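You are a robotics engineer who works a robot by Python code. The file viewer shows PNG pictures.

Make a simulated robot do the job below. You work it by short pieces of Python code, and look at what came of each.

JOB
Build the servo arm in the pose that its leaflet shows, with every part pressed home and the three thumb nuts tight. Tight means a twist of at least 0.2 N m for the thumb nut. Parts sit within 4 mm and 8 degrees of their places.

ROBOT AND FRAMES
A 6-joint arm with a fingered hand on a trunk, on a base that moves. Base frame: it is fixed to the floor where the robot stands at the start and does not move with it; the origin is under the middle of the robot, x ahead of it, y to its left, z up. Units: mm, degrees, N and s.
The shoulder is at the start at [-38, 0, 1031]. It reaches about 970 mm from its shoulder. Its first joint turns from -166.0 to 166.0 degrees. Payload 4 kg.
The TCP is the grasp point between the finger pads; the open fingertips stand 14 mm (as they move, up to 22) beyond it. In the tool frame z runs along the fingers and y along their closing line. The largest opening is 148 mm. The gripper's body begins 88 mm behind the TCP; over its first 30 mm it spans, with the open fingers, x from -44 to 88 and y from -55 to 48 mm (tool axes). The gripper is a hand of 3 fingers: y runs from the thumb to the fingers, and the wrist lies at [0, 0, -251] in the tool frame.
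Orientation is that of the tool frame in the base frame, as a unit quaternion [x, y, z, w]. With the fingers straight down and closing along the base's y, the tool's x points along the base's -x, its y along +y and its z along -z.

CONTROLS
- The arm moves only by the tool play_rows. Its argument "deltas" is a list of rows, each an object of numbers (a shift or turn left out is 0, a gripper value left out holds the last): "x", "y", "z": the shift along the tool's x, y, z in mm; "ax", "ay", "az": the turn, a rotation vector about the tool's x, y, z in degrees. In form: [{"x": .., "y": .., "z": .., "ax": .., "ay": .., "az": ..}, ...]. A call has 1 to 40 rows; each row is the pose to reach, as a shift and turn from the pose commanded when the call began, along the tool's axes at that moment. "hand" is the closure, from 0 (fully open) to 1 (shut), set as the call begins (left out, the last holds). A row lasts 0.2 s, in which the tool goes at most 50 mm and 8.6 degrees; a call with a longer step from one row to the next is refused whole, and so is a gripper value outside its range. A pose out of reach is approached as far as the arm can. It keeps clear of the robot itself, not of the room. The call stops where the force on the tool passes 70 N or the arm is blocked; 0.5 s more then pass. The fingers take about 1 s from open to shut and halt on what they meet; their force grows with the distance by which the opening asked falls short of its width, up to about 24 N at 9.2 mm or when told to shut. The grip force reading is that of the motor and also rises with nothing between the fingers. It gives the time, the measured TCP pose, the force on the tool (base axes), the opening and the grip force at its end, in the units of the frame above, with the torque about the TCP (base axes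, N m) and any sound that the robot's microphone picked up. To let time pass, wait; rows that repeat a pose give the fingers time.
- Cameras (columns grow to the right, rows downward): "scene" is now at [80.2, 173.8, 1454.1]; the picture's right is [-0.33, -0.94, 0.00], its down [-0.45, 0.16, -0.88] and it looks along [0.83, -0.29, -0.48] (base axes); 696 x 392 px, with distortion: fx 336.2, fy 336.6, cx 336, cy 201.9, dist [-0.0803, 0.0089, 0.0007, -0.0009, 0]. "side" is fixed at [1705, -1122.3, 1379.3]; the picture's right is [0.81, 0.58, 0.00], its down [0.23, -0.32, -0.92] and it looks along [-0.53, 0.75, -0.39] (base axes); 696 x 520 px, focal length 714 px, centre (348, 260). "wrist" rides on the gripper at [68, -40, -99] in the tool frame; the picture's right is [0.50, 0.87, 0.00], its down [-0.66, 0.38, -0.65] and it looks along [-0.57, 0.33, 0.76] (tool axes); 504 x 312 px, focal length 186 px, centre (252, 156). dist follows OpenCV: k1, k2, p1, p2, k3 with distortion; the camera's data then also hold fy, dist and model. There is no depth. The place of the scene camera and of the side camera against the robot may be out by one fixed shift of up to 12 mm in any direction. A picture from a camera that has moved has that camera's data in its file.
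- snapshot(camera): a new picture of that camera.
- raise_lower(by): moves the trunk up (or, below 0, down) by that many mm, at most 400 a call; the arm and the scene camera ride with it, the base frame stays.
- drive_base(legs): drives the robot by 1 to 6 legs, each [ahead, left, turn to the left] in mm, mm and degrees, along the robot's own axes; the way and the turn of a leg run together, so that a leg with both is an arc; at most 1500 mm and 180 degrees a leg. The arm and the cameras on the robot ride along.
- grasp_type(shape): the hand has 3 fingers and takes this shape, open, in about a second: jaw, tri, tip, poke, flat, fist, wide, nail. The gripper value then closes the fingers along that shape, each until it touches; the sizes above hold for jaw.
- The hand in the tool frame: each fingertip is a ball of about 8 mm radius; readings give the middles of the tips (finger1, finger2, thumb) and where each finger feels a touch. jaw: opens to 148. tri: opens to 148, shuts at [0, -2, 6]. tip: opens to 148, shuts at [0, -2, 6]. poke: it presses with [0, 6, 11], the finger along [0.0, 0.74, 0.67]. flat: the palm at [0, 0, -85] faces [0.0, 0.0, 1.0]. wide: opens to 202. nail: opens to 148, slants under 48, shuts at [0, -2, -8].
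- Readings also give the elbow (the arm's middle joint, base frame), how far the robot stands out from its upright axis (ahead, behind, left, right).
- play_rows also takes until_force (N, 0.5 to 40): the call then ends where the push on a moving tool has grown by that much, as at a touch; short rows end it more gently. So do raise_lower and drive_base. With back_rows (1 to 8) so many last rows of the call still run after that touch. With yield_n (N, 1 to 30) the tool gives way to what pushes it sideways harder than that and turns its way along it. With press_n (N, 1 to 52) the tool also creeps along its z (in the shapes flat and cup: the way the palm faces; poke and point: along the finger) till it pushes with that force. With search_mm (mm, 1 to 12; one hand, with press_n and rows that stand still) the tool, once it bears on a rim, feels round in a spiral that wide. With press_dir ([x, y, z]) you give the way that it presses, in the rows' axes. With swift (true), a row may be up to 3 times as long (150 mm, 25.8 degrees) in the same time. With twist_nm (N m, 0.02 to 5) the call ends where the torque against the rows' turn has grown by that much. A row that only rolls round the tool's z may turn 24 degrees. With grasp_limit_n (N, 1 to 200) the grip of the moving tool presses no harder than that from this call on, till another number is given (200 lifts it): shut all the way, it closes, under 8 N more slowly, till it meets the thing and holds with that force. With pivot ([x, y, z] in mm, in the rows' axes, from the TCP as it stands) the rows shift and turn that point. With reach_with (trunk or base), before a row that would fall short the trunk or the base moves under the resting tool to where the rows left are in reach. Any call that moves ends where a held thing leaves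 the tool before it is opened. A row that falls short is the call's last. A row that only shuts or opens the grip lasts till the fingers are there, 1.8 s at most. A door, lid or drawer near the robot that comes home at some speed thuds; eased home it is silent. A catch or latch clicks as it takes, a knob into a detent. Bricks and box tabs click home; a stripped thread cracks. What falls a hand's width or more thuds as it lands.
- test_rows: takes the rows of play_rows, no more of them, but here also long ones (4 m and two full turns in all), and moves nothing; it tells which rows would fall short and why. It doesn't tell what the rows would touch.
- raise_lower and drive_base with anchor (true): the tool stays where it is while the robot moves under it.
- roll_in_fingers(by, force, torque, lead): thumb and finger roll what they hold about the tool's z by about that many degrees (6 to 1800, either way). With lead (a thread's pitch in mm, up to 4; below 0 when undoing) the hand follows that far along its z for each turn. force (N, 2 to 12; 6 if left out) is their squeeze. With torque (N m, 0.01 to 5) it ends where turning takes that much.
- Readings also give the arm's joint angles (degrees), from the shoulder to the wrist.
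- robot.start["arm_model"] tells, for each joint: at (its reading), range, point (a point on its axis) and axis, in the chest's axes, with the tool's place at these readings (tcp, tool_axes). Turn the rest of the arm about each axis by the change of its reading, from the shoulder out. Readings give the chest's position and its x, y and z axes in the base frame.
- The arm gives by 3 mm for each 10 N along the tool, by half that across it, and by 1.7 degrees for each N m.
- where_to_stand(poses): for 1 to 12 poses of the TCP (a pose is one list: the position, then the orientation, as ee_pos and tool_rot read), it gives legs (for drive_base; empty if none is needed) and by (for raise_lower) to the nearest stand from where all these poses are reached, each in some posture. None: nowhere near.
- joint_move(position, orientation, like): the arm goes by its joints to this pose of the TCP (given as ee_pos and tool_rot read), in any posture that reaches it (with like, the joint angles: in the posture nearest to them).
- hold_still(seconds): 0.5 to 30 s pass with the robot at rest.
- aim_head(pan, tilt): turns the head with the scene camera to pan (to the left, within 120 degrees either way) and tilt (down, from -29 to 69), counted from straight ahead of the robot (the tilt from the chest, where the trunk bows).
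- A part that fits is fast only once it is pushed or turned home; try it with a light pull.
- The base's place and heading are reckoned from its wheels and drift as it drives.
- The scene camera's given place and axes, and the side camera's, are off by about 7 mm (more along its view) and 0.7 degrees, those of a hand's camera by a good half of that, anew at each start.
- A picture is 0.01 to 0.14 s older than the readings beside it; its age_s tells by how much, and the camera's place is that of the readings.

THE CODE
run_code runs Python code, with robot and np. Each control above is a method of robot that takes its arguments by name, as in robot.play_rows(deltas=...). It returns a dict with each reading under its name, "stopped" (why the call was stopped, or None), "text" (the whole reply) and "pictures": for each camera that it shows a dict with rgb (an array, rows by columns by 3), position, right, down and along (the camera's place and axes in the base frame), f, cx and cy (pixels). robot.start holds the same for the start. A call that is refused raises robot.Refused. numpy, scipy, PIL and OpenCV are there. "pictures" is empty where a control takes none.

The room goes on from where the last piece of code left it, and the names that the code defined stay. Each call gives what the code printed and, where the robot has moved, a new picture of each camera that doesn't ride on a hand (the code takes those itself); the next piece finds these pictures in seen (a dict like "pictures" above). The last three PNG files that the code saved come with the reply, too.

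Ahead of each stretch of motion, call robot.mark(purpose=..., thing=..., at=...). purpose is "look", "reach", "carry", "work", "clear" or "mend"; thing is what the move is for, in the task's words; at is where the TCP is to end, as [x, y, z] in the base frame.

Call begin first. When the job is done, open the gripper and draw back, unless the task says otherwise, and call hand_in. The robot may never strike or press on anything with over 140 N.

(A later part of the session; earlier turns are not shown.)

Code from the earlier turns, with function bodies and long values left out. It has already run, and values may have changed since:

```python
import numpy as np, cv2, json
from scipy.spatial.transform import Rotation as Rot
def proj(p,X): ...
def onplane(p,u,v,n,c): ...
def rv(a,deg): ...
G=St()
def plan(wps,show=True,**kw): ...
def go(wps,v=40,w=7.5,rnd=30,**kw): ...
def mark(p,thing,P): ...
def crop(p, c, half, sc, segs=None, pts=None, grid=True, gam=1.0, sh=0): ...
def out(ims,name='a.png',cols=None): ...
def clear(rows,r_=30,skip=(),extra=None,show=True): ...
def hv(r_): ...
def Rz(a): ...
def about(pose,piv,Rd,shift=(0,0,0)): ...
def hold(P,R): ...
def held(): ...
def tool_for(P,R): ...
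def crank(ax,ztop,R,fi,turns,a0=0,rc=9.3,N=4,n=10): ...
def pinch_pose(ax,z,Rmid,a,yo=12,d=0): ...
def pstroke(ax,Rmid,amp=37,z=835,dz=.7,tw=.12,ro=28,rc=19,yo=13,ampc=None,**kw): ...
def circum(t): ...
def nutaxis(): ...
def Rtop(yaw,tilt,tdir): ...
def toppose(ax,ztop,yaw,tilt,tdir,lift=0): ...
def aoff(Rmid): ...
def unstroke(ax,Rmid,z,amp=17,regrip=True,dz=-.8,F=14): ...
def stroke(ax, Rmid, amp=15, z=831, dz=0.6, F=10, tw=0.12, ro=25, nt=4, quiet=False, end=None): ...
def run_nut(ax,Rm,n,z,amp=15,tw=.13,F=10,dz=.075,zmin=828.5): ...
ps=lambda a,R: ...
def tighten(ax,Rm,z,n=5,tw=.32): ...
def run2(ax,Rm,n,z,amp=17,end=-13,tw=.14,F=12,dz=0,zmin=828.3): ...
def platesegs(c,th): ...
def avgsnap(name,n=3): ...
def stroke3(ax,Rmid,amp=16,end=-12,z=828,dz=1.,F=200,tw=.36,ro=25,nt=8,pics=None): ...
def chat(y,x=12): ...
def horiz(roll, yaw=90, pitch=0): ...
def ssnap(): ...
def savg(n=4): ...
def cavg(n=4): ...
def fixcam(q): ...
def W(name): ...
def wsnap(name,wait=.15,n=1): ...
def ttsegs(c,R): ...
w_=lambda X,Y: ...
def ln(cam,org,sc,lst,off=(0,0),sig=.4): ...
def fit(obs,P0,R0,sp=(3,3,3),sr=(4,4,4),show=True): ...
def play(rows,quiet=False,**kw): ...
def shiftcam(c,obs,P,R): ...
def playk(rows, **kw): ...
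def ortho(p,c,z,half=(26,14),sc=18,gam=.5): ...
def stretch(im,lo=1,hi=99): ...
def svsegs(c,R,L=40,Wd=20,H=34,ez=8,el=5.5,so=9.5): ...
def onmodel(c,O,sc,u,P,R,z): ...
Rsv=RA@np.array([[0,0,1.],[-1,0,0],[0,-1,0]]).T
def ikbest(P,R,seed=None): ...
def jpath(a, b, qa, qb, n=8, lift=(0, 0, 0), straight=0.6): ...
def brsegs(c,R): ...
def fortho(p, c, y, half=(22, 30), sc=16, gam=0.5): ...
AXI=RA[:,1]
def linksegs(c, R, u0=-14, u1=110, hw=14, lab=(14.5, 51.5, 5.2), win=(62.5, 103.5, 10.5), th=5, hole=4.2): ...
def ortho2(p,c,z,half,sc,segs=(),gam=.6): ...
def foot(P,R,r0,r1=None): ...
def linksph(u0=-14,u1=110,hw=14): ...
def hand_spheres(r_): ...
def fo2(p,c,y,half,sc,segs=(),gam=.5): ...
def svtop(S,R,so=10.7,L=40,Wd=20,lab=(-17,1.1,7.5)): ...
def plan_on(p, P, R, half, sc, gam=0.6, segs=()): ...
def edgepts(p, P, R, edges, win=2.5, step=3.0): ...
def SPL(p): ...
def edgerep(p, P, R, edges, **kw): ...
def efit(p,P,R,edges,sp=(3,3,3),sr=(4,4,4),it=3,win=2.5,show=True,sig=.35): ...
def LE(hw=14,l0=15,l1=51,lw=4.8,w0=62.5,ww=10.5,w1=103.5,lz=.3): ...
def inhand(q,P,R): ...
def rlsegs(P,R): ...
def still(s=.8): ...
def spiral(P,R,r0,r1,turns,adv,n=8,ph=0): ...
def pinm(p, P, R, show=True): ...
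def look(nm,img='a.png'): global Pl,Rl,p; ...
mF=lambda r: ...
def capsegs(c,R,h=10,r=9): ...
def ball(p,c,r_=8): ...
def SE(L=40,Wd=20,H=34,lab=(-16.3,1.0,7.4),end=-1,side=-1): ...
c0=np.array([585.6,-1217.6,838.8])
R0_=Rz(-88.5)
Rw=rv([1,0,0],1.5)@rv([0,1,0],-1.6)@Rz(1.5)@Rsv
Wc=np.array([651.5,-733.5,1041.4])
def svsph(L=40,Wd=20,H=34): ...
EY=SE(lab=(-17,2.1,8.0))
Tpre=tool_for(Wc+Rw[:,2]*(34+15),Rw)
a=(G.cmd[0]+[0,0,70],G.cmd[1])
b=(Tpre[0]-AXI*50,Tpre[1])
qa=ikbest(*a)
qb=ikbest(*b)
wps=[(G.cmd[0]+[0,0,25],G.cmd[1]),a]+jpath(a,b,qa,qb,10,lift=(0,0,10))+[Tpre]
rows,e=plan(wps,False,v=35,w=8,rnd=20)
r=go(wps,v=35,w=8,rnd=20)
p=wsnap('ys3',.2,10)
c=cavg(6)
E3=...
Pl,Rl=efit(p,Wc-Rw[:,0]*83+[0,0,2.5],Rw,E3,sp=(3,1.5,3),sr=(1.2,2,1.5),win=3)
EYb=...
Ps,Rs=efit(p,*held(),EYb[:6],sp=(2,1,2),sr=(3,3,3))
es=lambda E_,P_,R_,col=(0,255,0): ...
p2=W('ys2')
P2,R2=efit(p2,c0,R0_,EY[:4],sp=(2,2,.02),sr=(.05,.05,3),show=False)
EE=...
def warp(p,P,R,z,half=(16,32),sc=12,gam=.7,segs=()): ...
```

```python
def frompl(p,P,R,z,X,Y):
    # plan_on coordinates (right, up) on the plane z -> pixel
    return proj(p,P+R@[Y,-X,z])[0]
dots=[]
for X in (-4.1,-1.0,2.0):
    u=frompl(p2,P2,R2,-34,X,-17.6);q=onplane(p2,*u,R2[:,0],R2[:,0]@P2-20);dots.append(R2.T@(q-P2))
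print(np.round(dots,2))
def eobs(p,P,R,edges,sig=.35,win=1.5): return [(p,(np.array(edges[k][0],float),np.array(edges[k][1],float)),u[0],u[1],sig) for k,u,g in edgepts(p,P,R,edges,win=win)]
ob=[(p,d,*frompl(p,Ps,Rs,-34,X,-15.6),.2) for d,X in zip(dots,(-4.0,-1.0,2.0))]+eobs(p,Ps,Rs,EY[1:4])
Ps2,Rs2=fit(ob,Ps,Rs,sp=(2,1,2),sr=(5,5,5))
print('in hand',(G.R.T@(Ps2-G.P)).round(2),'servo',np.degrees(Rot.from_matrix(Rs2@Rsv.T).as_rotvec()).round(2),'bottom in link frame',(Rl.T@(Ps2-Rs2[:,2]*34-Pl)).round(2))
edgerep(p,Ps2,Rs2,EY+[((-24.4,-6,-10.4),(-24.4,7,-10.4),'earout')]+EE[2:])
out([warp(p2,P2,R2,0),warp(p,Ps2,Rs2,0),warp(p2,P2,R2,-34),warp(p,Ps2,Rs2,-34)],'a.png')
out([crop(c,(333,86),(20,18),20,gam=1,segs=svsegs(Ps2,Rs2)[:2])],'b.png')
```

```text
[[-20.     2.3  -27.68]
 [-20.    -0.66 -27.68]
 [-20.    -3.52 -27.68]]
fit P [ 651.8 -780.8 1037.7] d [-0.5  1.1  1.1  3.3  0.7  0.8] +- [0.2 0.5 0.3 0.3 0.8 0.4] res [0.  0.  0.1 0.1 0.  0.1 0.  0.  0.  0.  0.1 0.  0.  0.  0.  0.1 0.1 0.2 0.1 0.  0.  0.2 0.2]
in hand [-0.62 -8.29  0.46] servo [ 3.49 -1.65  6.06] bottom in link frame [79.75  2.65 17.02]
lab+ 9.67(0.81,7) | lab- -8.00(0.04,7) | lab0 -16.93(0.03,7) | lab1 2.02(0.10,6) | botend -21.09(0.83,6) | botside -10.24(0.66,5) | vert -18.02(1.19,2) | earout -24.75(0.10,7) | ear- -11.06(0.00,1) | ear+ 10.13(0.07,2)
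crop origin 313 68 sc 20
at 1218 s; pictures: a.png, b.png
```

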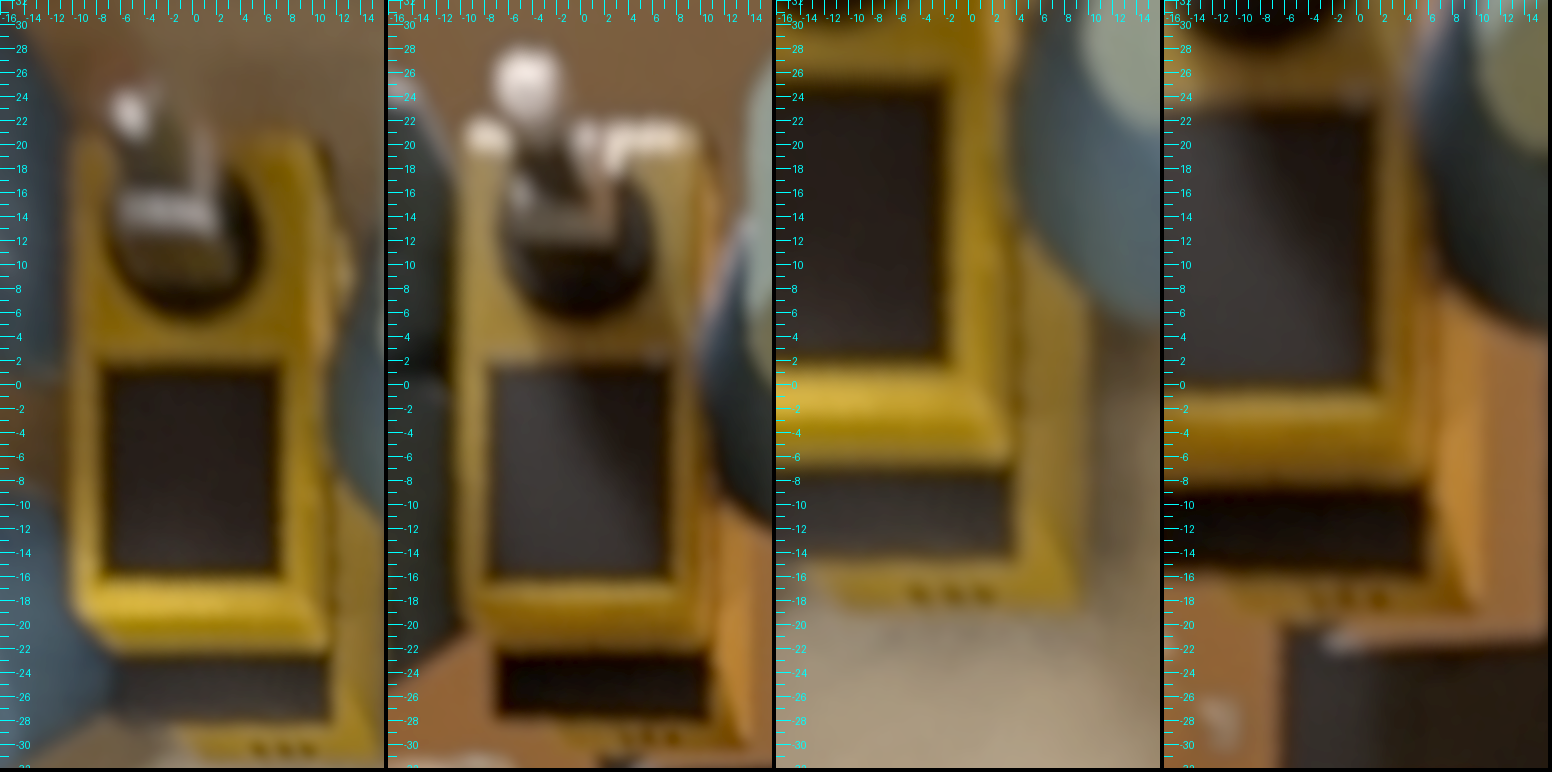

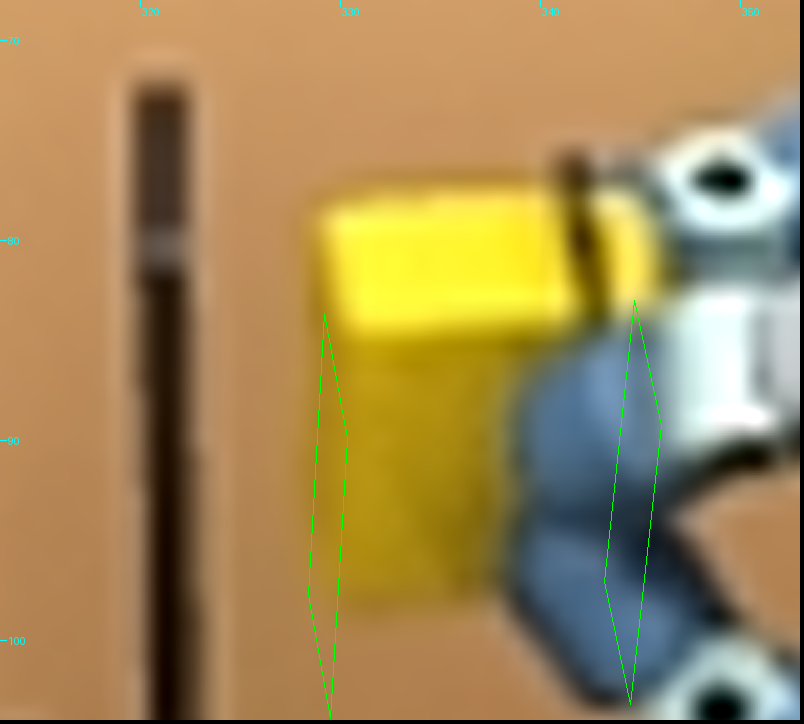

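```python
hold(Ps2,Rs2)
Rl_=rv([1,0,0],.4)@Rl
UW=85.1
def svtarget(gap,Pl,Rl,H=34,u=None,v=0): return tool_for(Pl+Rl@[UW if u is None else u,v,H+gap],Rl)
T1=svtarget(5,Pl,Rl_);print(T1[0],G.P,G.cmd[0])
r=go([T1],v=6,w=2.5)
def meas(nm,Ps0,Rs0,Pl0,Rl0,dX=None):
    global p,c,Pl,Rl,Ps,Rs
    p=wsnap(nm,.2,10);c=cavg(6)
    Pl,Rl=efit(p,Pl0,Rl0,E3[:6]+E3[7:],sp=(3,1.5,3),sr=(1.2,2,1.2),win=3)
    print('link',np.degrees(Rot.from_matrix(Rl@Rsv.T).as_rotvec()).round(2));edgerep(p,Pl,Rl,E3)
    Ps,Rs=efit(p,Ps0,Rs0,EY[1:4]+[((-24.7,-6,-10.4),(-24.7,7,-10.4),'earout')],sp=(1,.5,1),sr=(1.5,1.5,1.5))
    print('in hand',(G.R.T@(Ps-G.P)).round(2),'servo vs link',np.degrees(Rot.from_matrix(Rs@Rl.T).as_rotvec()).round(2),'bottom in link frame',(Rl.T@(Ps-Rs[:,2]*34-Pl)).round(2))
    out([warp(p,Ps,Rs,0),warp(p,Ps,Rs,-34),plan_on(p,Pl+Rl[:,0]*UW,Rl,(16,32),12,.7),crop(c,(330,86),(18,19),20)],'a.png')
meas('ys4',*held(),Pl,Rl);print(r['fingertips'])
```

```text
[ 642.42 -769.61 1044.01] [ 643.56 -781.55 1036.8 ] [ 643.56 -781.55 1036.8 ]
t=1219.2 P=[ 644.  -768.8 1043.7] err=[ 1.6  0.9 -0.3] [-0.2 -0.1 -0. ] F=[ 0.4 -0.1  0.2] Tq=[ 0.01 -0.   -0.03] open=23.0 gf=12.6 q=[  4.  64.  66.  87.  90. 133.] | touch: [[5.3, 3.0, 5.2], [-5.3, 3.0, 5.5], [0.0, -18.6, 4.1]]
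efit P [ 654.43 -729.51  960.23] d [ 1.86  0.67  0.2  -0.07  0.06 -0.16] +- [0.15 0.62 0.08 0.83 0.18 0.63] rms 0.24 103
link [-0.21 -1.9   0.45]
lab+ 3.98(0.06,17) | lab- -4.05(0.12,17) | lab0 15.57(0.03,4) | lab1 49.80(0.03,3) | far 15.07(0.04,24) | nearb -15.07(0.31,28) | w0 64.74(0.04,3) | w- -10.34(0.15,8)
efit P [ 652.35 -768.46 1044.76] d [ 0.1   0.26  0.13 -0.84 -0.24 -0.38] +- [0.17 0.41 0.2  0.69 0.67 1.33] rms 0.13 27
in hand [-0.75 -8.38  0.72] servo vs link [-0.58 -0.35 -0.25] bottom in link frame [84.06  0.06  5.25]
crop origin 312 67 sc 20
[[6.0, 7.7, 3.2], [-5.7, 7.2, 2.3], [0.1, -24.1, 6.0]]
at 1219 s; pictures: scene, side, a.png
```

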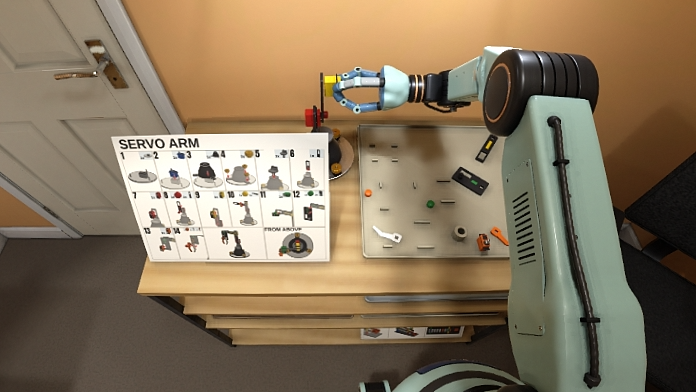

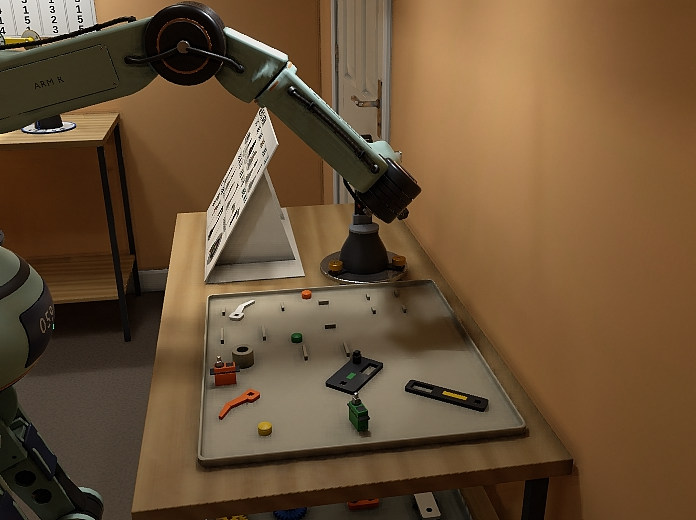

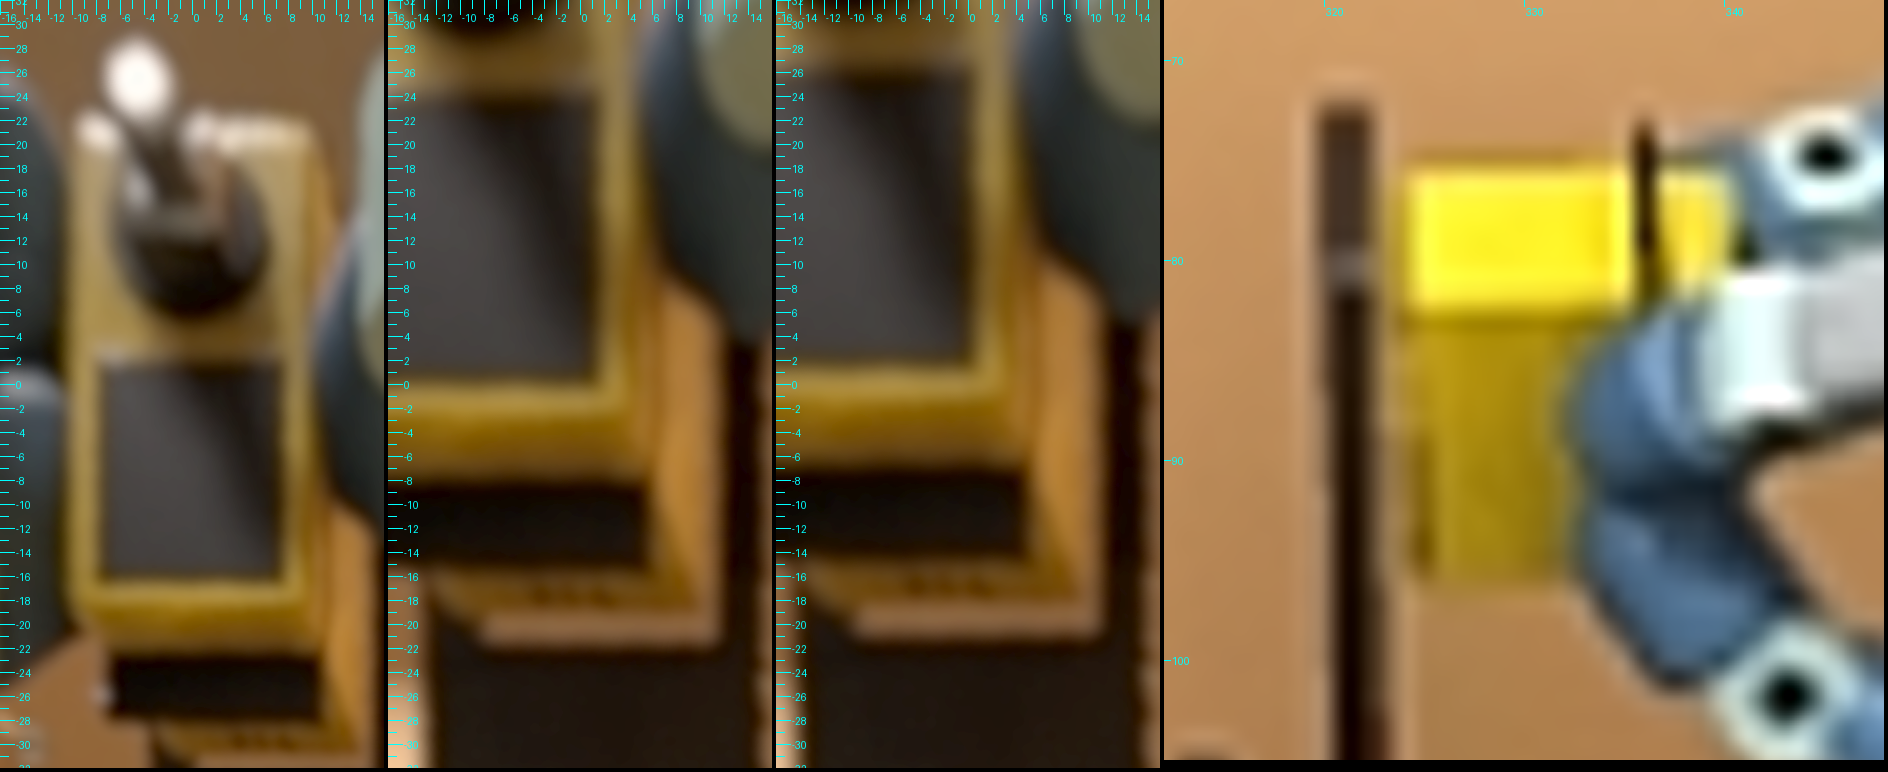

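```python
hold(Ps,Rs);N_=-Rl_[:,2]
P,R=G.cmd;P=P+Rl[:,0]*.8
F0=G.F.copy()
mark('work','yellow servo',G.P+N_*24)
rows=[(P+N_*d,R) for d in (1,2.5,4,5.5,7,8.5,10,11.5)]
r=playk(rows,until_force=2.0)
still(.5)
meas('ys5',*held(),Pl,Rl)
```

```text
t=1221.0 P=[ 644.1 -757.9 1044.4] err=[ 1.2 -0.3 -0.3] [-0.1  0.1  0.1] F=[ 0.6 -0.6 -1. ] Tq=[-0.05  0.01  0.01] open=23.0 gf=13.2 q=[  3.  63.  67.  88.  89. 133.] | touch: [[5.1, 3.3, 5.3], [-4.6, 3.5, 5.2], [0.2, -18.9, 4.5]]
mean F (T) [-0.46 -0.23 -0.43] P [ 644.2 -758.1 1044.5] [[4.9, 2.1, 5.0], [-4.6, 3.4, 4.8], [-0.1, -19.7, 5.4]] 23.0
efit P [ 654.2  -728.04  960.67] d [-0.23  1.47  0.44 -0.7   0.29  0.04] +- [0.16 0.65 0.08 0.88 0.19 0.58] rms 0.23 108
link [-0.91 -1.61  0.51]
lab+ 3.98(0.04,18) | lab- -4.02(0.10,18) | lab0 15.55(0.02,4) | lab1 49.80(0.03,3) | far 15.07(0.06,25) | nearb -15.07(0.11,28) | w- -10.31(0.12,8)
efit P [ 652.5  -757.48 1045.81] d [-0.05  0.37  0.25 -0.4   0.17 -0.3 ] +- [0.17 0.45 0.21 0.67 0.68 1.31] rms 0.2 27
in hand [-1.02 -8.32  1.08] servo vs link [-0.28 -0.47 -0.59] bottom in link frame [84.5  -0.29 -3.21]
crop origin 312 67 sc 20
at 1222 s; pictures: scene, side, a.png
```

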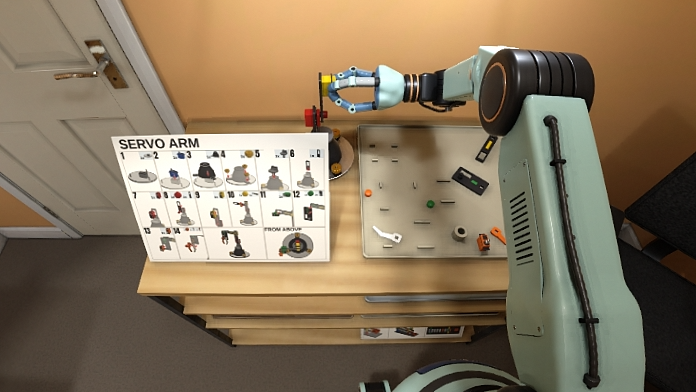

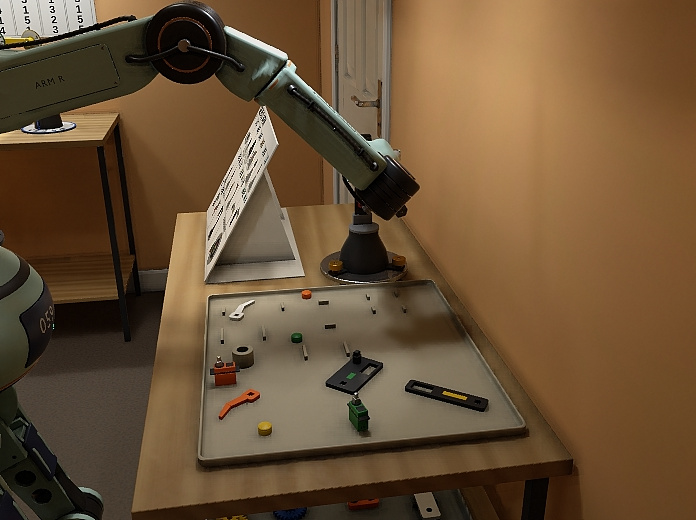

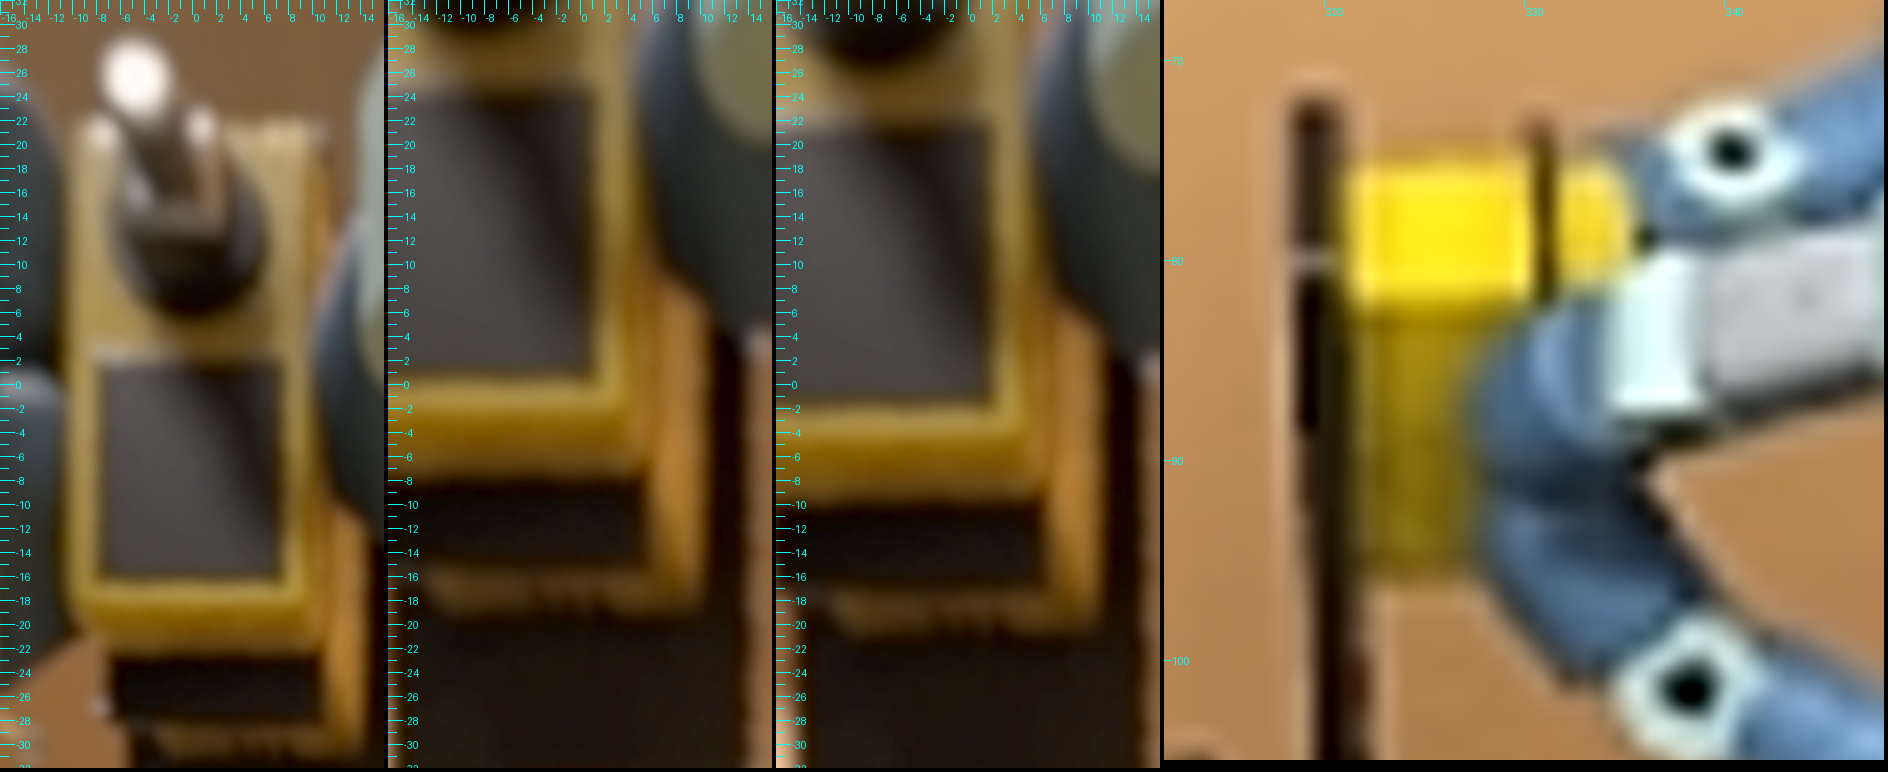

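```python
P,R=G.cmd;P=P+Rl[:,0]*.2+np.array([.3,0,0])
rows=[(P+N_*d,R) for d in np.arange(1.5,15.1,1.5)]
r=playk(rows,until_force=1.8)
still(.5)
meas('ys6',*held(),Pl,Rl)
```

```text
t=1223.8 P=[ 644.4 -741.7 1044.9] err=[ 1.6  0.9 -0.1] [-0.  0.  0.] F=[-0.1 -0.1 -1.1] Tq=[-0.01  0.03 -0.03] open=22.2 gf=13.1 q=[  2.  63.  67.  89.  88. 133.] | touch: [[5.5, 2.2, 6.4], [-4.5, 2.1, 4.1], [-0.1, -18.8, 6.3]]
mean F (T) [ 0.13 -0.15 -0.31] P [ 644.3 -741.9 1044.9] [[4.1, 1.4, 5.6], [-5.0, 1.8, 4.7], [-0.1, -19.2, 6.4]] 22.2
efit P [ 654.86 -726.39  961.28] d [ 0.67  1.65  0.61 -1.81 -0.25  0.58] +- [0.15 0.58 0.08 0.81 0.19 0.56] rms 0.26 115
link [-2.71 -1.86  1.12]
lab+ 3.99(0.04,19) | lab- -3.95(0.12,19) | lab0 15.58(0.04,4) | lab1 49.87(0.08,3) | far 15.00(0.07,27) | nearb -14.94(0.13,31) | w0 63.29(0.33,3) | w- -10.64(0.06,8)
efit P [ 652.8  -741.34 1046.17] d [ 0.16  0.23  0.21 -0.25 -0.2  -0.28] +- [0.17 0.42 0.22 0.71 0.69 1.31] rms 0.26 27
in hand [-0.97 -8.54  0.95] servo vs link [ 1.75 -0.57 -0.96] bottom in link frame [ 85.12  -0.66 -15.04]
crop origin 312 67 sc 20
at 1224 s; pictures: scene, side, a.png
```

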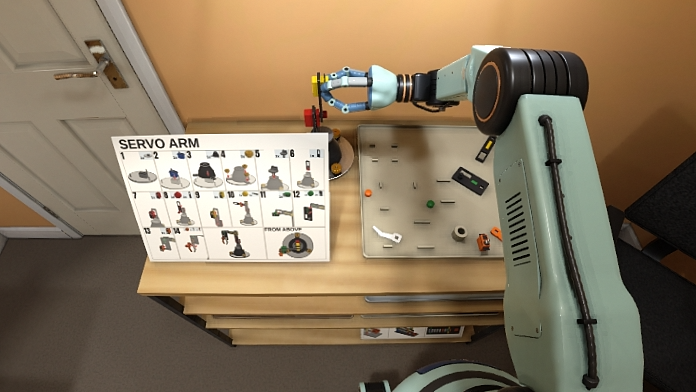

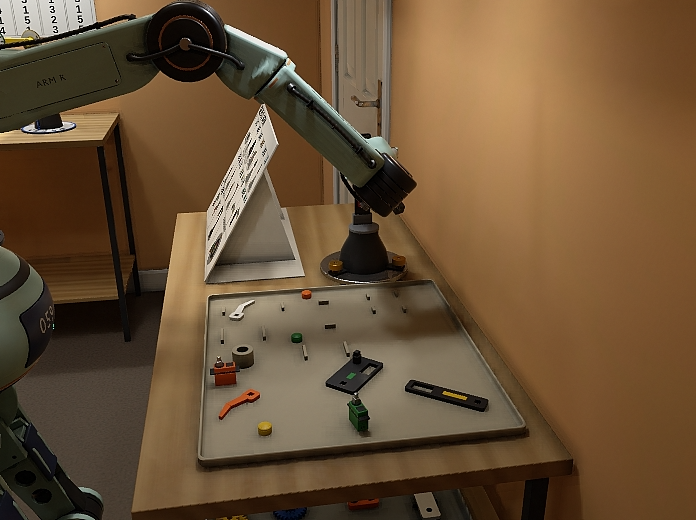

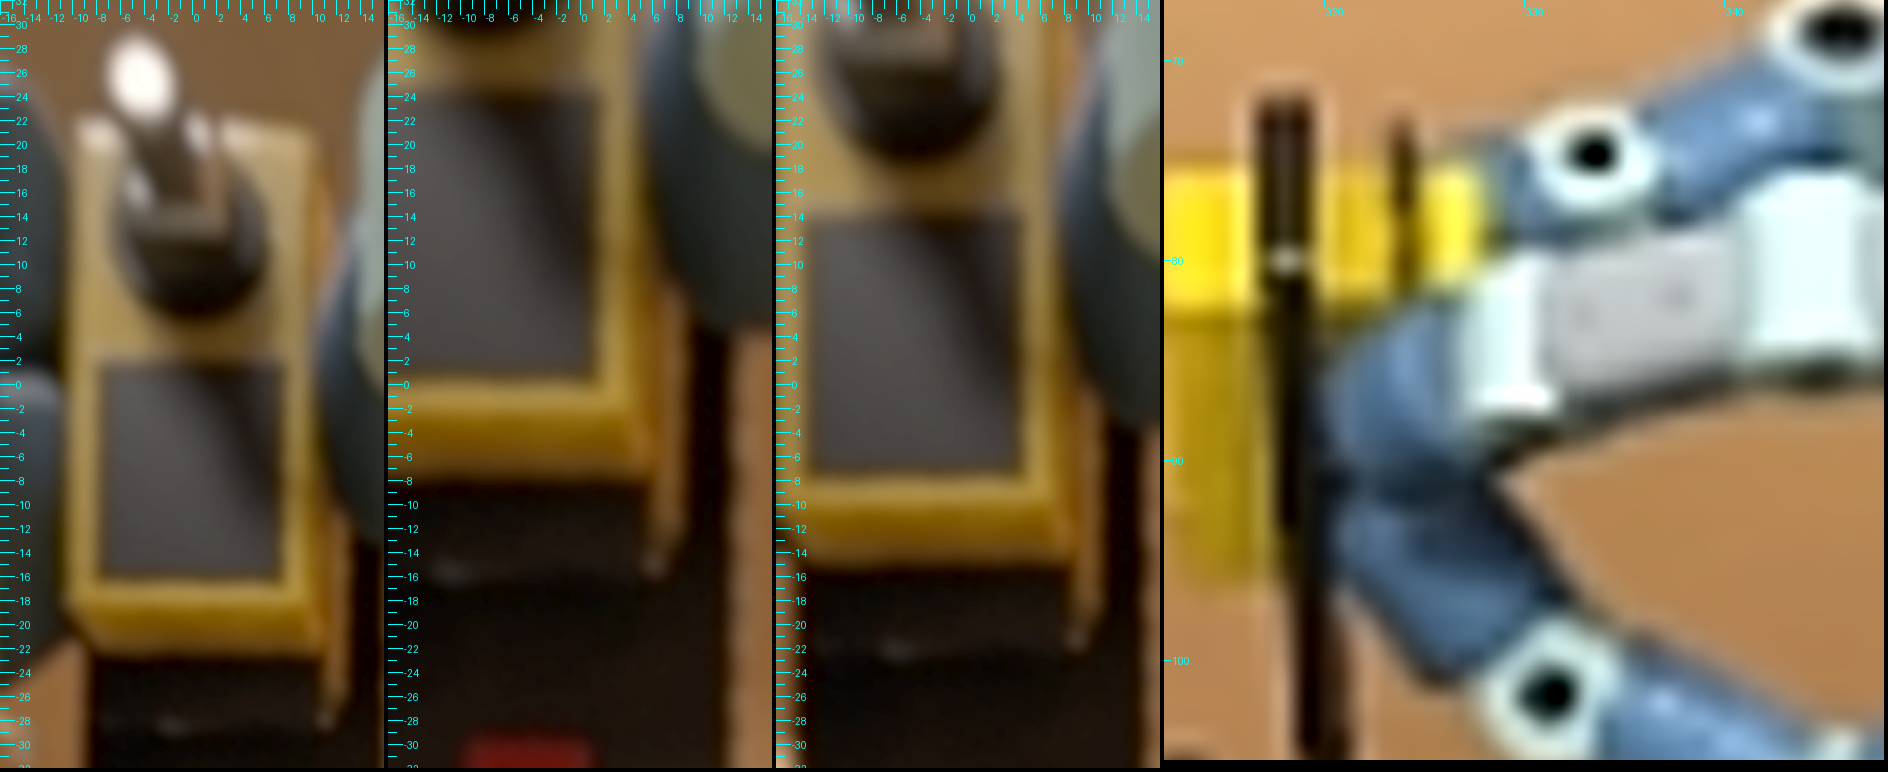

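```python
piv=Pl+Rl[:,0]*UW
P0_,R0c=G.cmd
rows=[]
for i,d in enumerate(np.arange(1.2,9.7,1.2)):
    rows.append(about((P0_,R0c),piv,rv([1,0,0],-2.4*min(1,(i+1)/3))@Rz(.6*min(1,(i+1)/3)),N_*d+[0,0,-.04*d]))
r=playk(rows,until_force=1.8)
still(.5)
meas('ys7',*held(),Pl,Rl)
```

```text
t=1225.7 P=[ 642.9 -740.7 1045.6] err=[0. 0. 0.] [0. 0. 0.] F=[-0.6 -0.4 -0.5] Tq=[-0.03  0.03  0.  ] open=21.9 gf=13.4 q=[  2.  62.  67.  87.  87. 134.] | touch: [[5.7, 3.1, 4.7], [-5.2, 1.7, 5.2], [-0.2, -18.5, 6.4]] | stopped in row 4: the force on the tool changed by as much as was asked; the commanded pose now lies on the row's line, as far along as the tool got
mean F (T) [ 0.06  0.03 -0.93] P [ 642.9 -740.7 1045.6] [[5.2, 2.4, 4.8], [-5.6, 1.8, 5.0], [-0.3, -18.5, 5.6]] 21.9
efit P [ 653.36 -728.03  961.26] d [-1.5  -1.64 -0.02 -0.2   0.1   0.14] +- [0.14 0.53 0.08 0.73 0.18 0.54] rms 0.25 115
link [-2.91 -1.75  1.26]
lab+ 3.99(0.04,19) | lab- -3.95(0.06,20) | lab0 15.62(0.02,4) | lab1 49.77(0.05,4) | far 15.00(0.21,27) | nearb -15.00(0.17,34) | w0 62.43(0.18,3) | w- -10.64(0.05,6)
efit P [ 651.39 -740.4  1046.3 ] d [ 0.17 -0.06 -0.31 -0.73 -0.42 -0.51] +- [0.17 0.39 0.2  0.71 0.67 1.34] rms 0.22 27
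in hand [-0.43 -8.54  0.69] servo vs link [-0.59 -0.71 -0.97] bottom in link frame [ 83.95  -0.63 -17.34]
crop origin 312 67 sc 20
at 1226 s; pictures: scene, side, a.png
```

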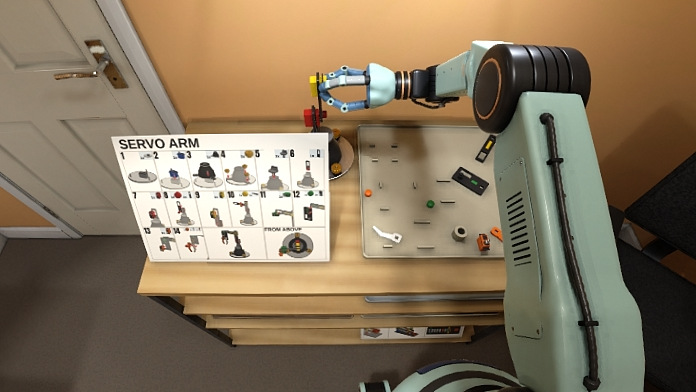

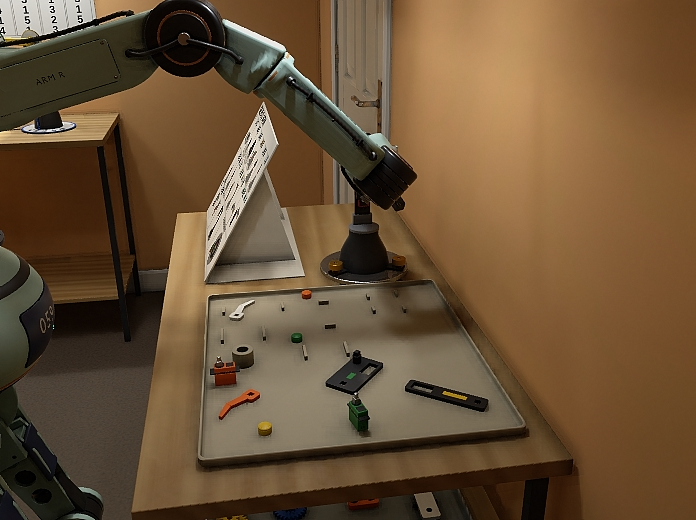

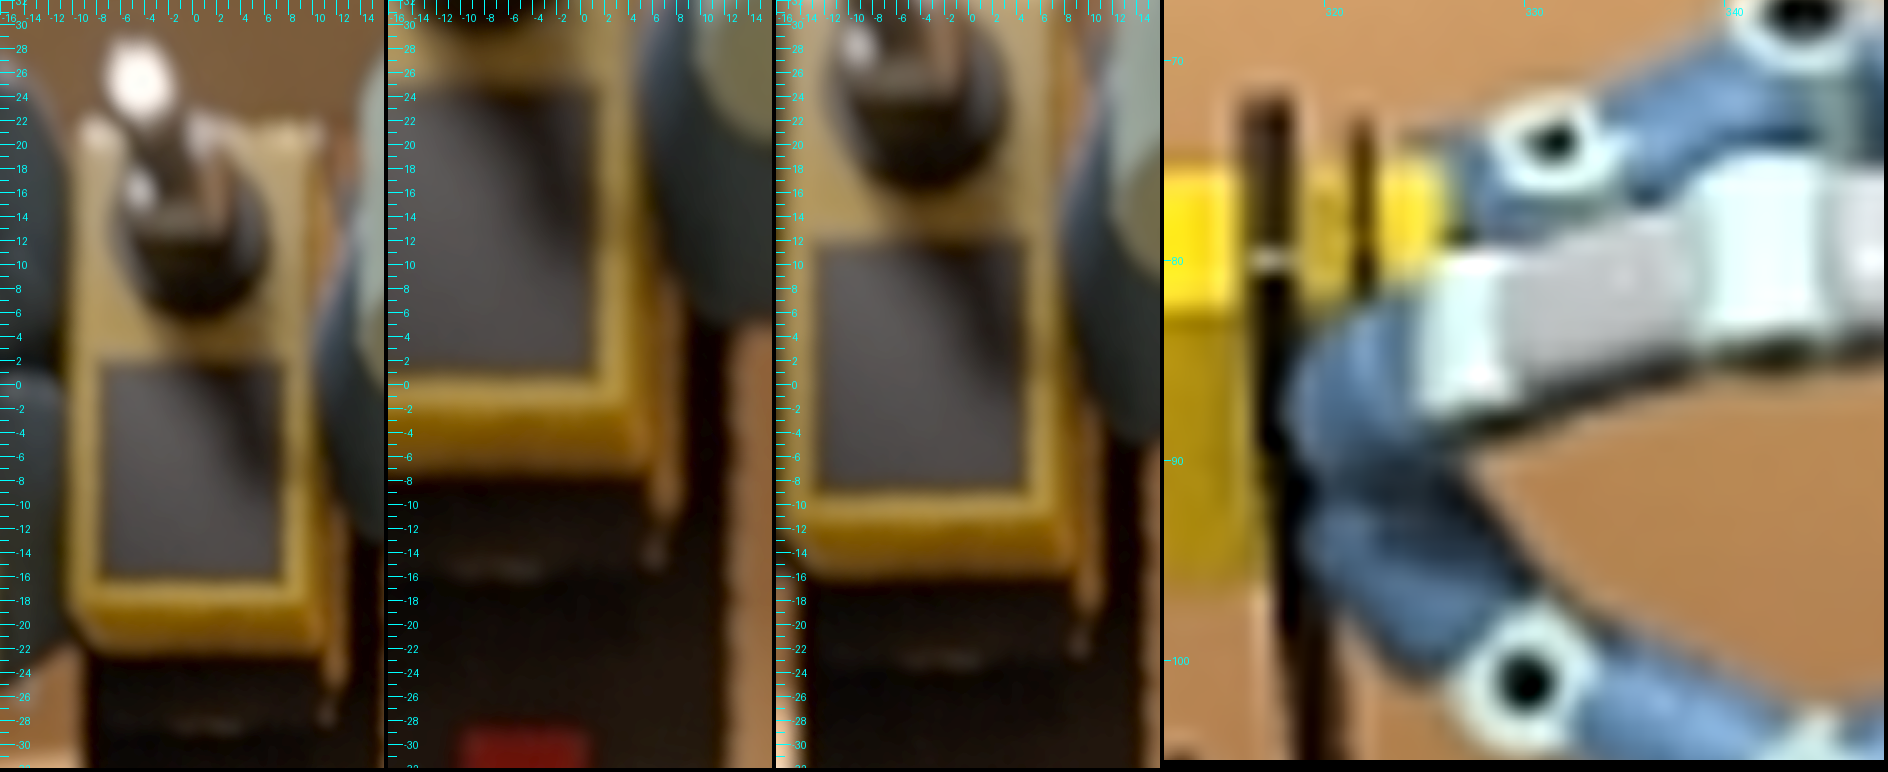

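```python
N_=-Rl[:,2];P,R=G.cmd;P=P+[0,0,-.3]
r=playk([(P+N_*d,R) for d in (1,2,3,4,5)],until_force=2.4)
still(.5)
meas('ys8',*held(),Pl,Rl)
```

```text
t=1227.6 P=[ 643.  -734.9 1046. ] err=[0.4 0.8 1. ] [-0.1 -0.1 -0.1] F=[ 0.1 -2.3  0.3] Tq=[0.01 0.01 0.  ] open=22.0 gf=13.1 q=[  1.  62.  67.  88.  87. 134.] | touch: [[5.0, 2.5, 6.2], [-4.6, 2.4, 4.5], [-0.2, -18.9, 5.7]]
mean F (T) [-0.15 -2.3   0.09] P [ 643. -735. 1046.] [[5.7, 2.4, 6.5], [-4.4, 1.5, 4.6], [0.6, -19.6, 6.6]] 22.0
efit P [ 653.55 -725.52  962.  ] d [ 0.19  2.51  0.74 -2.1  -0.02 -0.45] +- [0.15 0.59 0.08 0.81 0.2  0.53] rms 0.25 116
link [-5.02 -1.74  0.84]
lab+ 3.99(0.04,19) | lab- -3.99(0.06,20) | lab0 15.60(0.00,4) | lab1 49.83(0.03,4) | far 15.00(0.08,27) | nearb -15.00(0.16,34) | w0 62.21(0.41,3) | w- -10.64(0.79,4)
efit P [ 651.49 -734.22 1047.09] d [ 0.17  0.4   0.07 -1.03 -0.24 -0.41] +- [0.18 0.5  0.22 0.75 0.65 1.35] rms 0.26 26
in hand [-0.85 -8.53  1.13] servo vs link [ 1.05 -0.59 -0.55] bottom in link frame [ 84.64  -0.45 -17.89]
crop origin 312 67 sc 20
at 1228 s; pictures: scene, side, a.png
```

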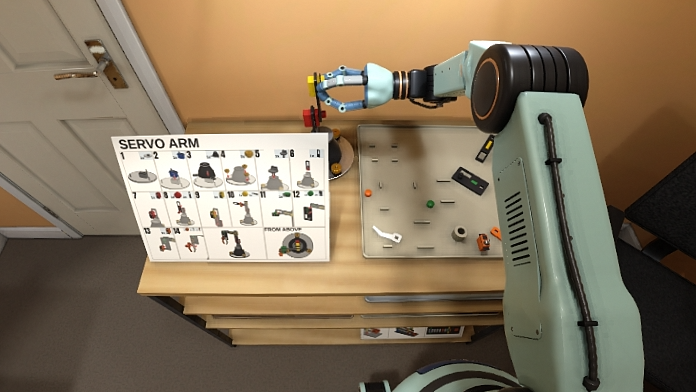

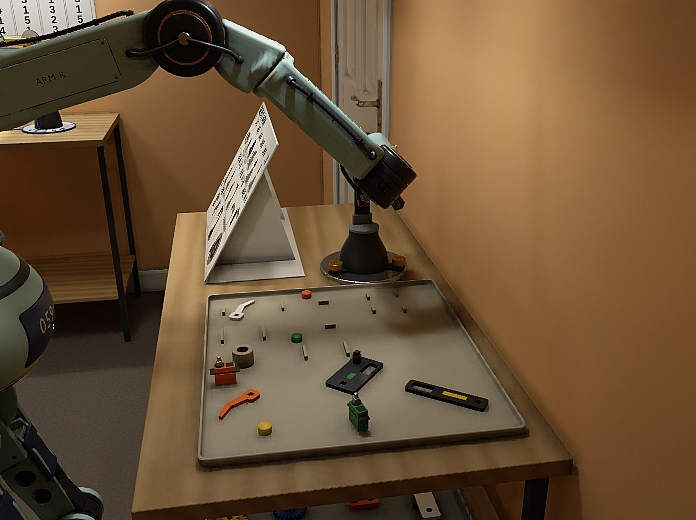

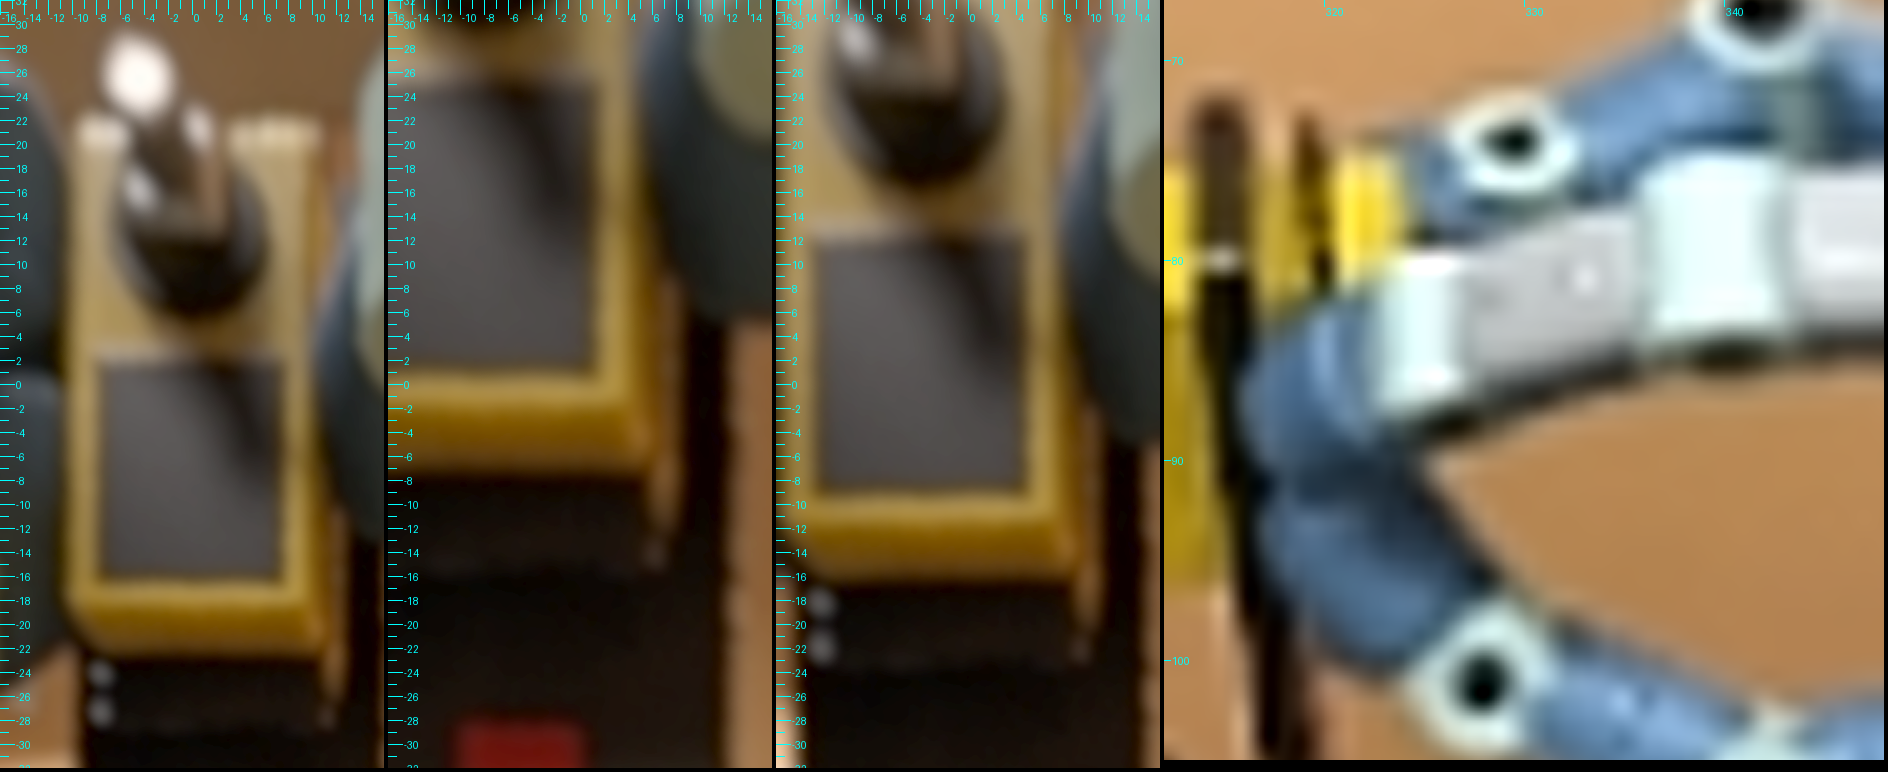

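```python
P,R=G.cmd;Z=R[:,2]
r=playk([(P-Z*2,R),(P-Z*4,R),(P-Z*6,R),(P-Z*6,R)]);print(mF(r))
P,R=G.cmd
r=playk([(P,R)]*3+[(P-Z*5+R[:,1]*-1,R),(P-Z*12-R[:,1]*2,R),(P-Z*20-R[:,1]*2.5,R),(P-Z*24-R[:,1]*2.5,R)],hand=hv(33),grasp_limit_n=200);print(r['fingertips'])
meas('ys9',Ps-Z*6,Rs,Pl-Z*3,rv([1,0,0],2.5)@Rl)
```

```text
t=1229.0 P=[ 642.9 -741.7 1045.9] err=[0.5 0.1 0.4] [-0.1 -0.1 -0.1] F=[ 0.8  0.8 -0.2] Tq=[ 0.01 -0.01  0.03] open=21.4 gf=12.9 q=[  2.  62.  67.  87.  87. 134.] | touch: [[4.9, 1.5, 4.3], [-4.9, 1.6, 5.6], [-0.3, -18.6, 5.8]]
[0. 0. 0.]
t=1231.6 P=[ 644.8 -765.5 1048.3] err=[1.1 0.2 1. ] [0. 0. 0.] F=[ 0.6 -0.4 -0.5] Tq=[-0.   -0.01 -0.04] open=50.9 gf=0.1 q=[  4.  62.  66.  86.  89. 134.]
[[27.9, 16.7, 6.2], [-29.4, 16.4, 6.0], [0.3, -33.0, 6.0]]
efit P [ 654.31 -730.75  960.71] d [ 0.9  -2.25 -1.51  2.26 -0.02 -0.28] +- [0.19 0.82 0.09 1.2  0.25 0.62] rms 0.26 106
link [-0.26 -1.78  0.49]
lab+ 3.98(0.05,17) | lab- -4.05(0.10,18) | lab0 15.60(0.02,4) | lab1 49.80(0.00,3) | far 15.07(0.06,24) | nearb -15.07(0.26,28) | w- -10.31(0.23,8)
efit P [ 651.55 -742.33 1045.78] d [ 0.33 -2.13 -1.75 -0.53 -1.27 -0.01] +- [0.3  1.27 0.5  1.62 0.95 1.43] rms 0.38 16
in hand [ 1.02 -5.6  23.58] servo vs link [-4.24 -1.82 -0.34] bottom in link frame [ 82.53   0.24 -21.96]
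crop origin 312 67 sc 20
at 1232 s; pictures: scene, side, a.png
```

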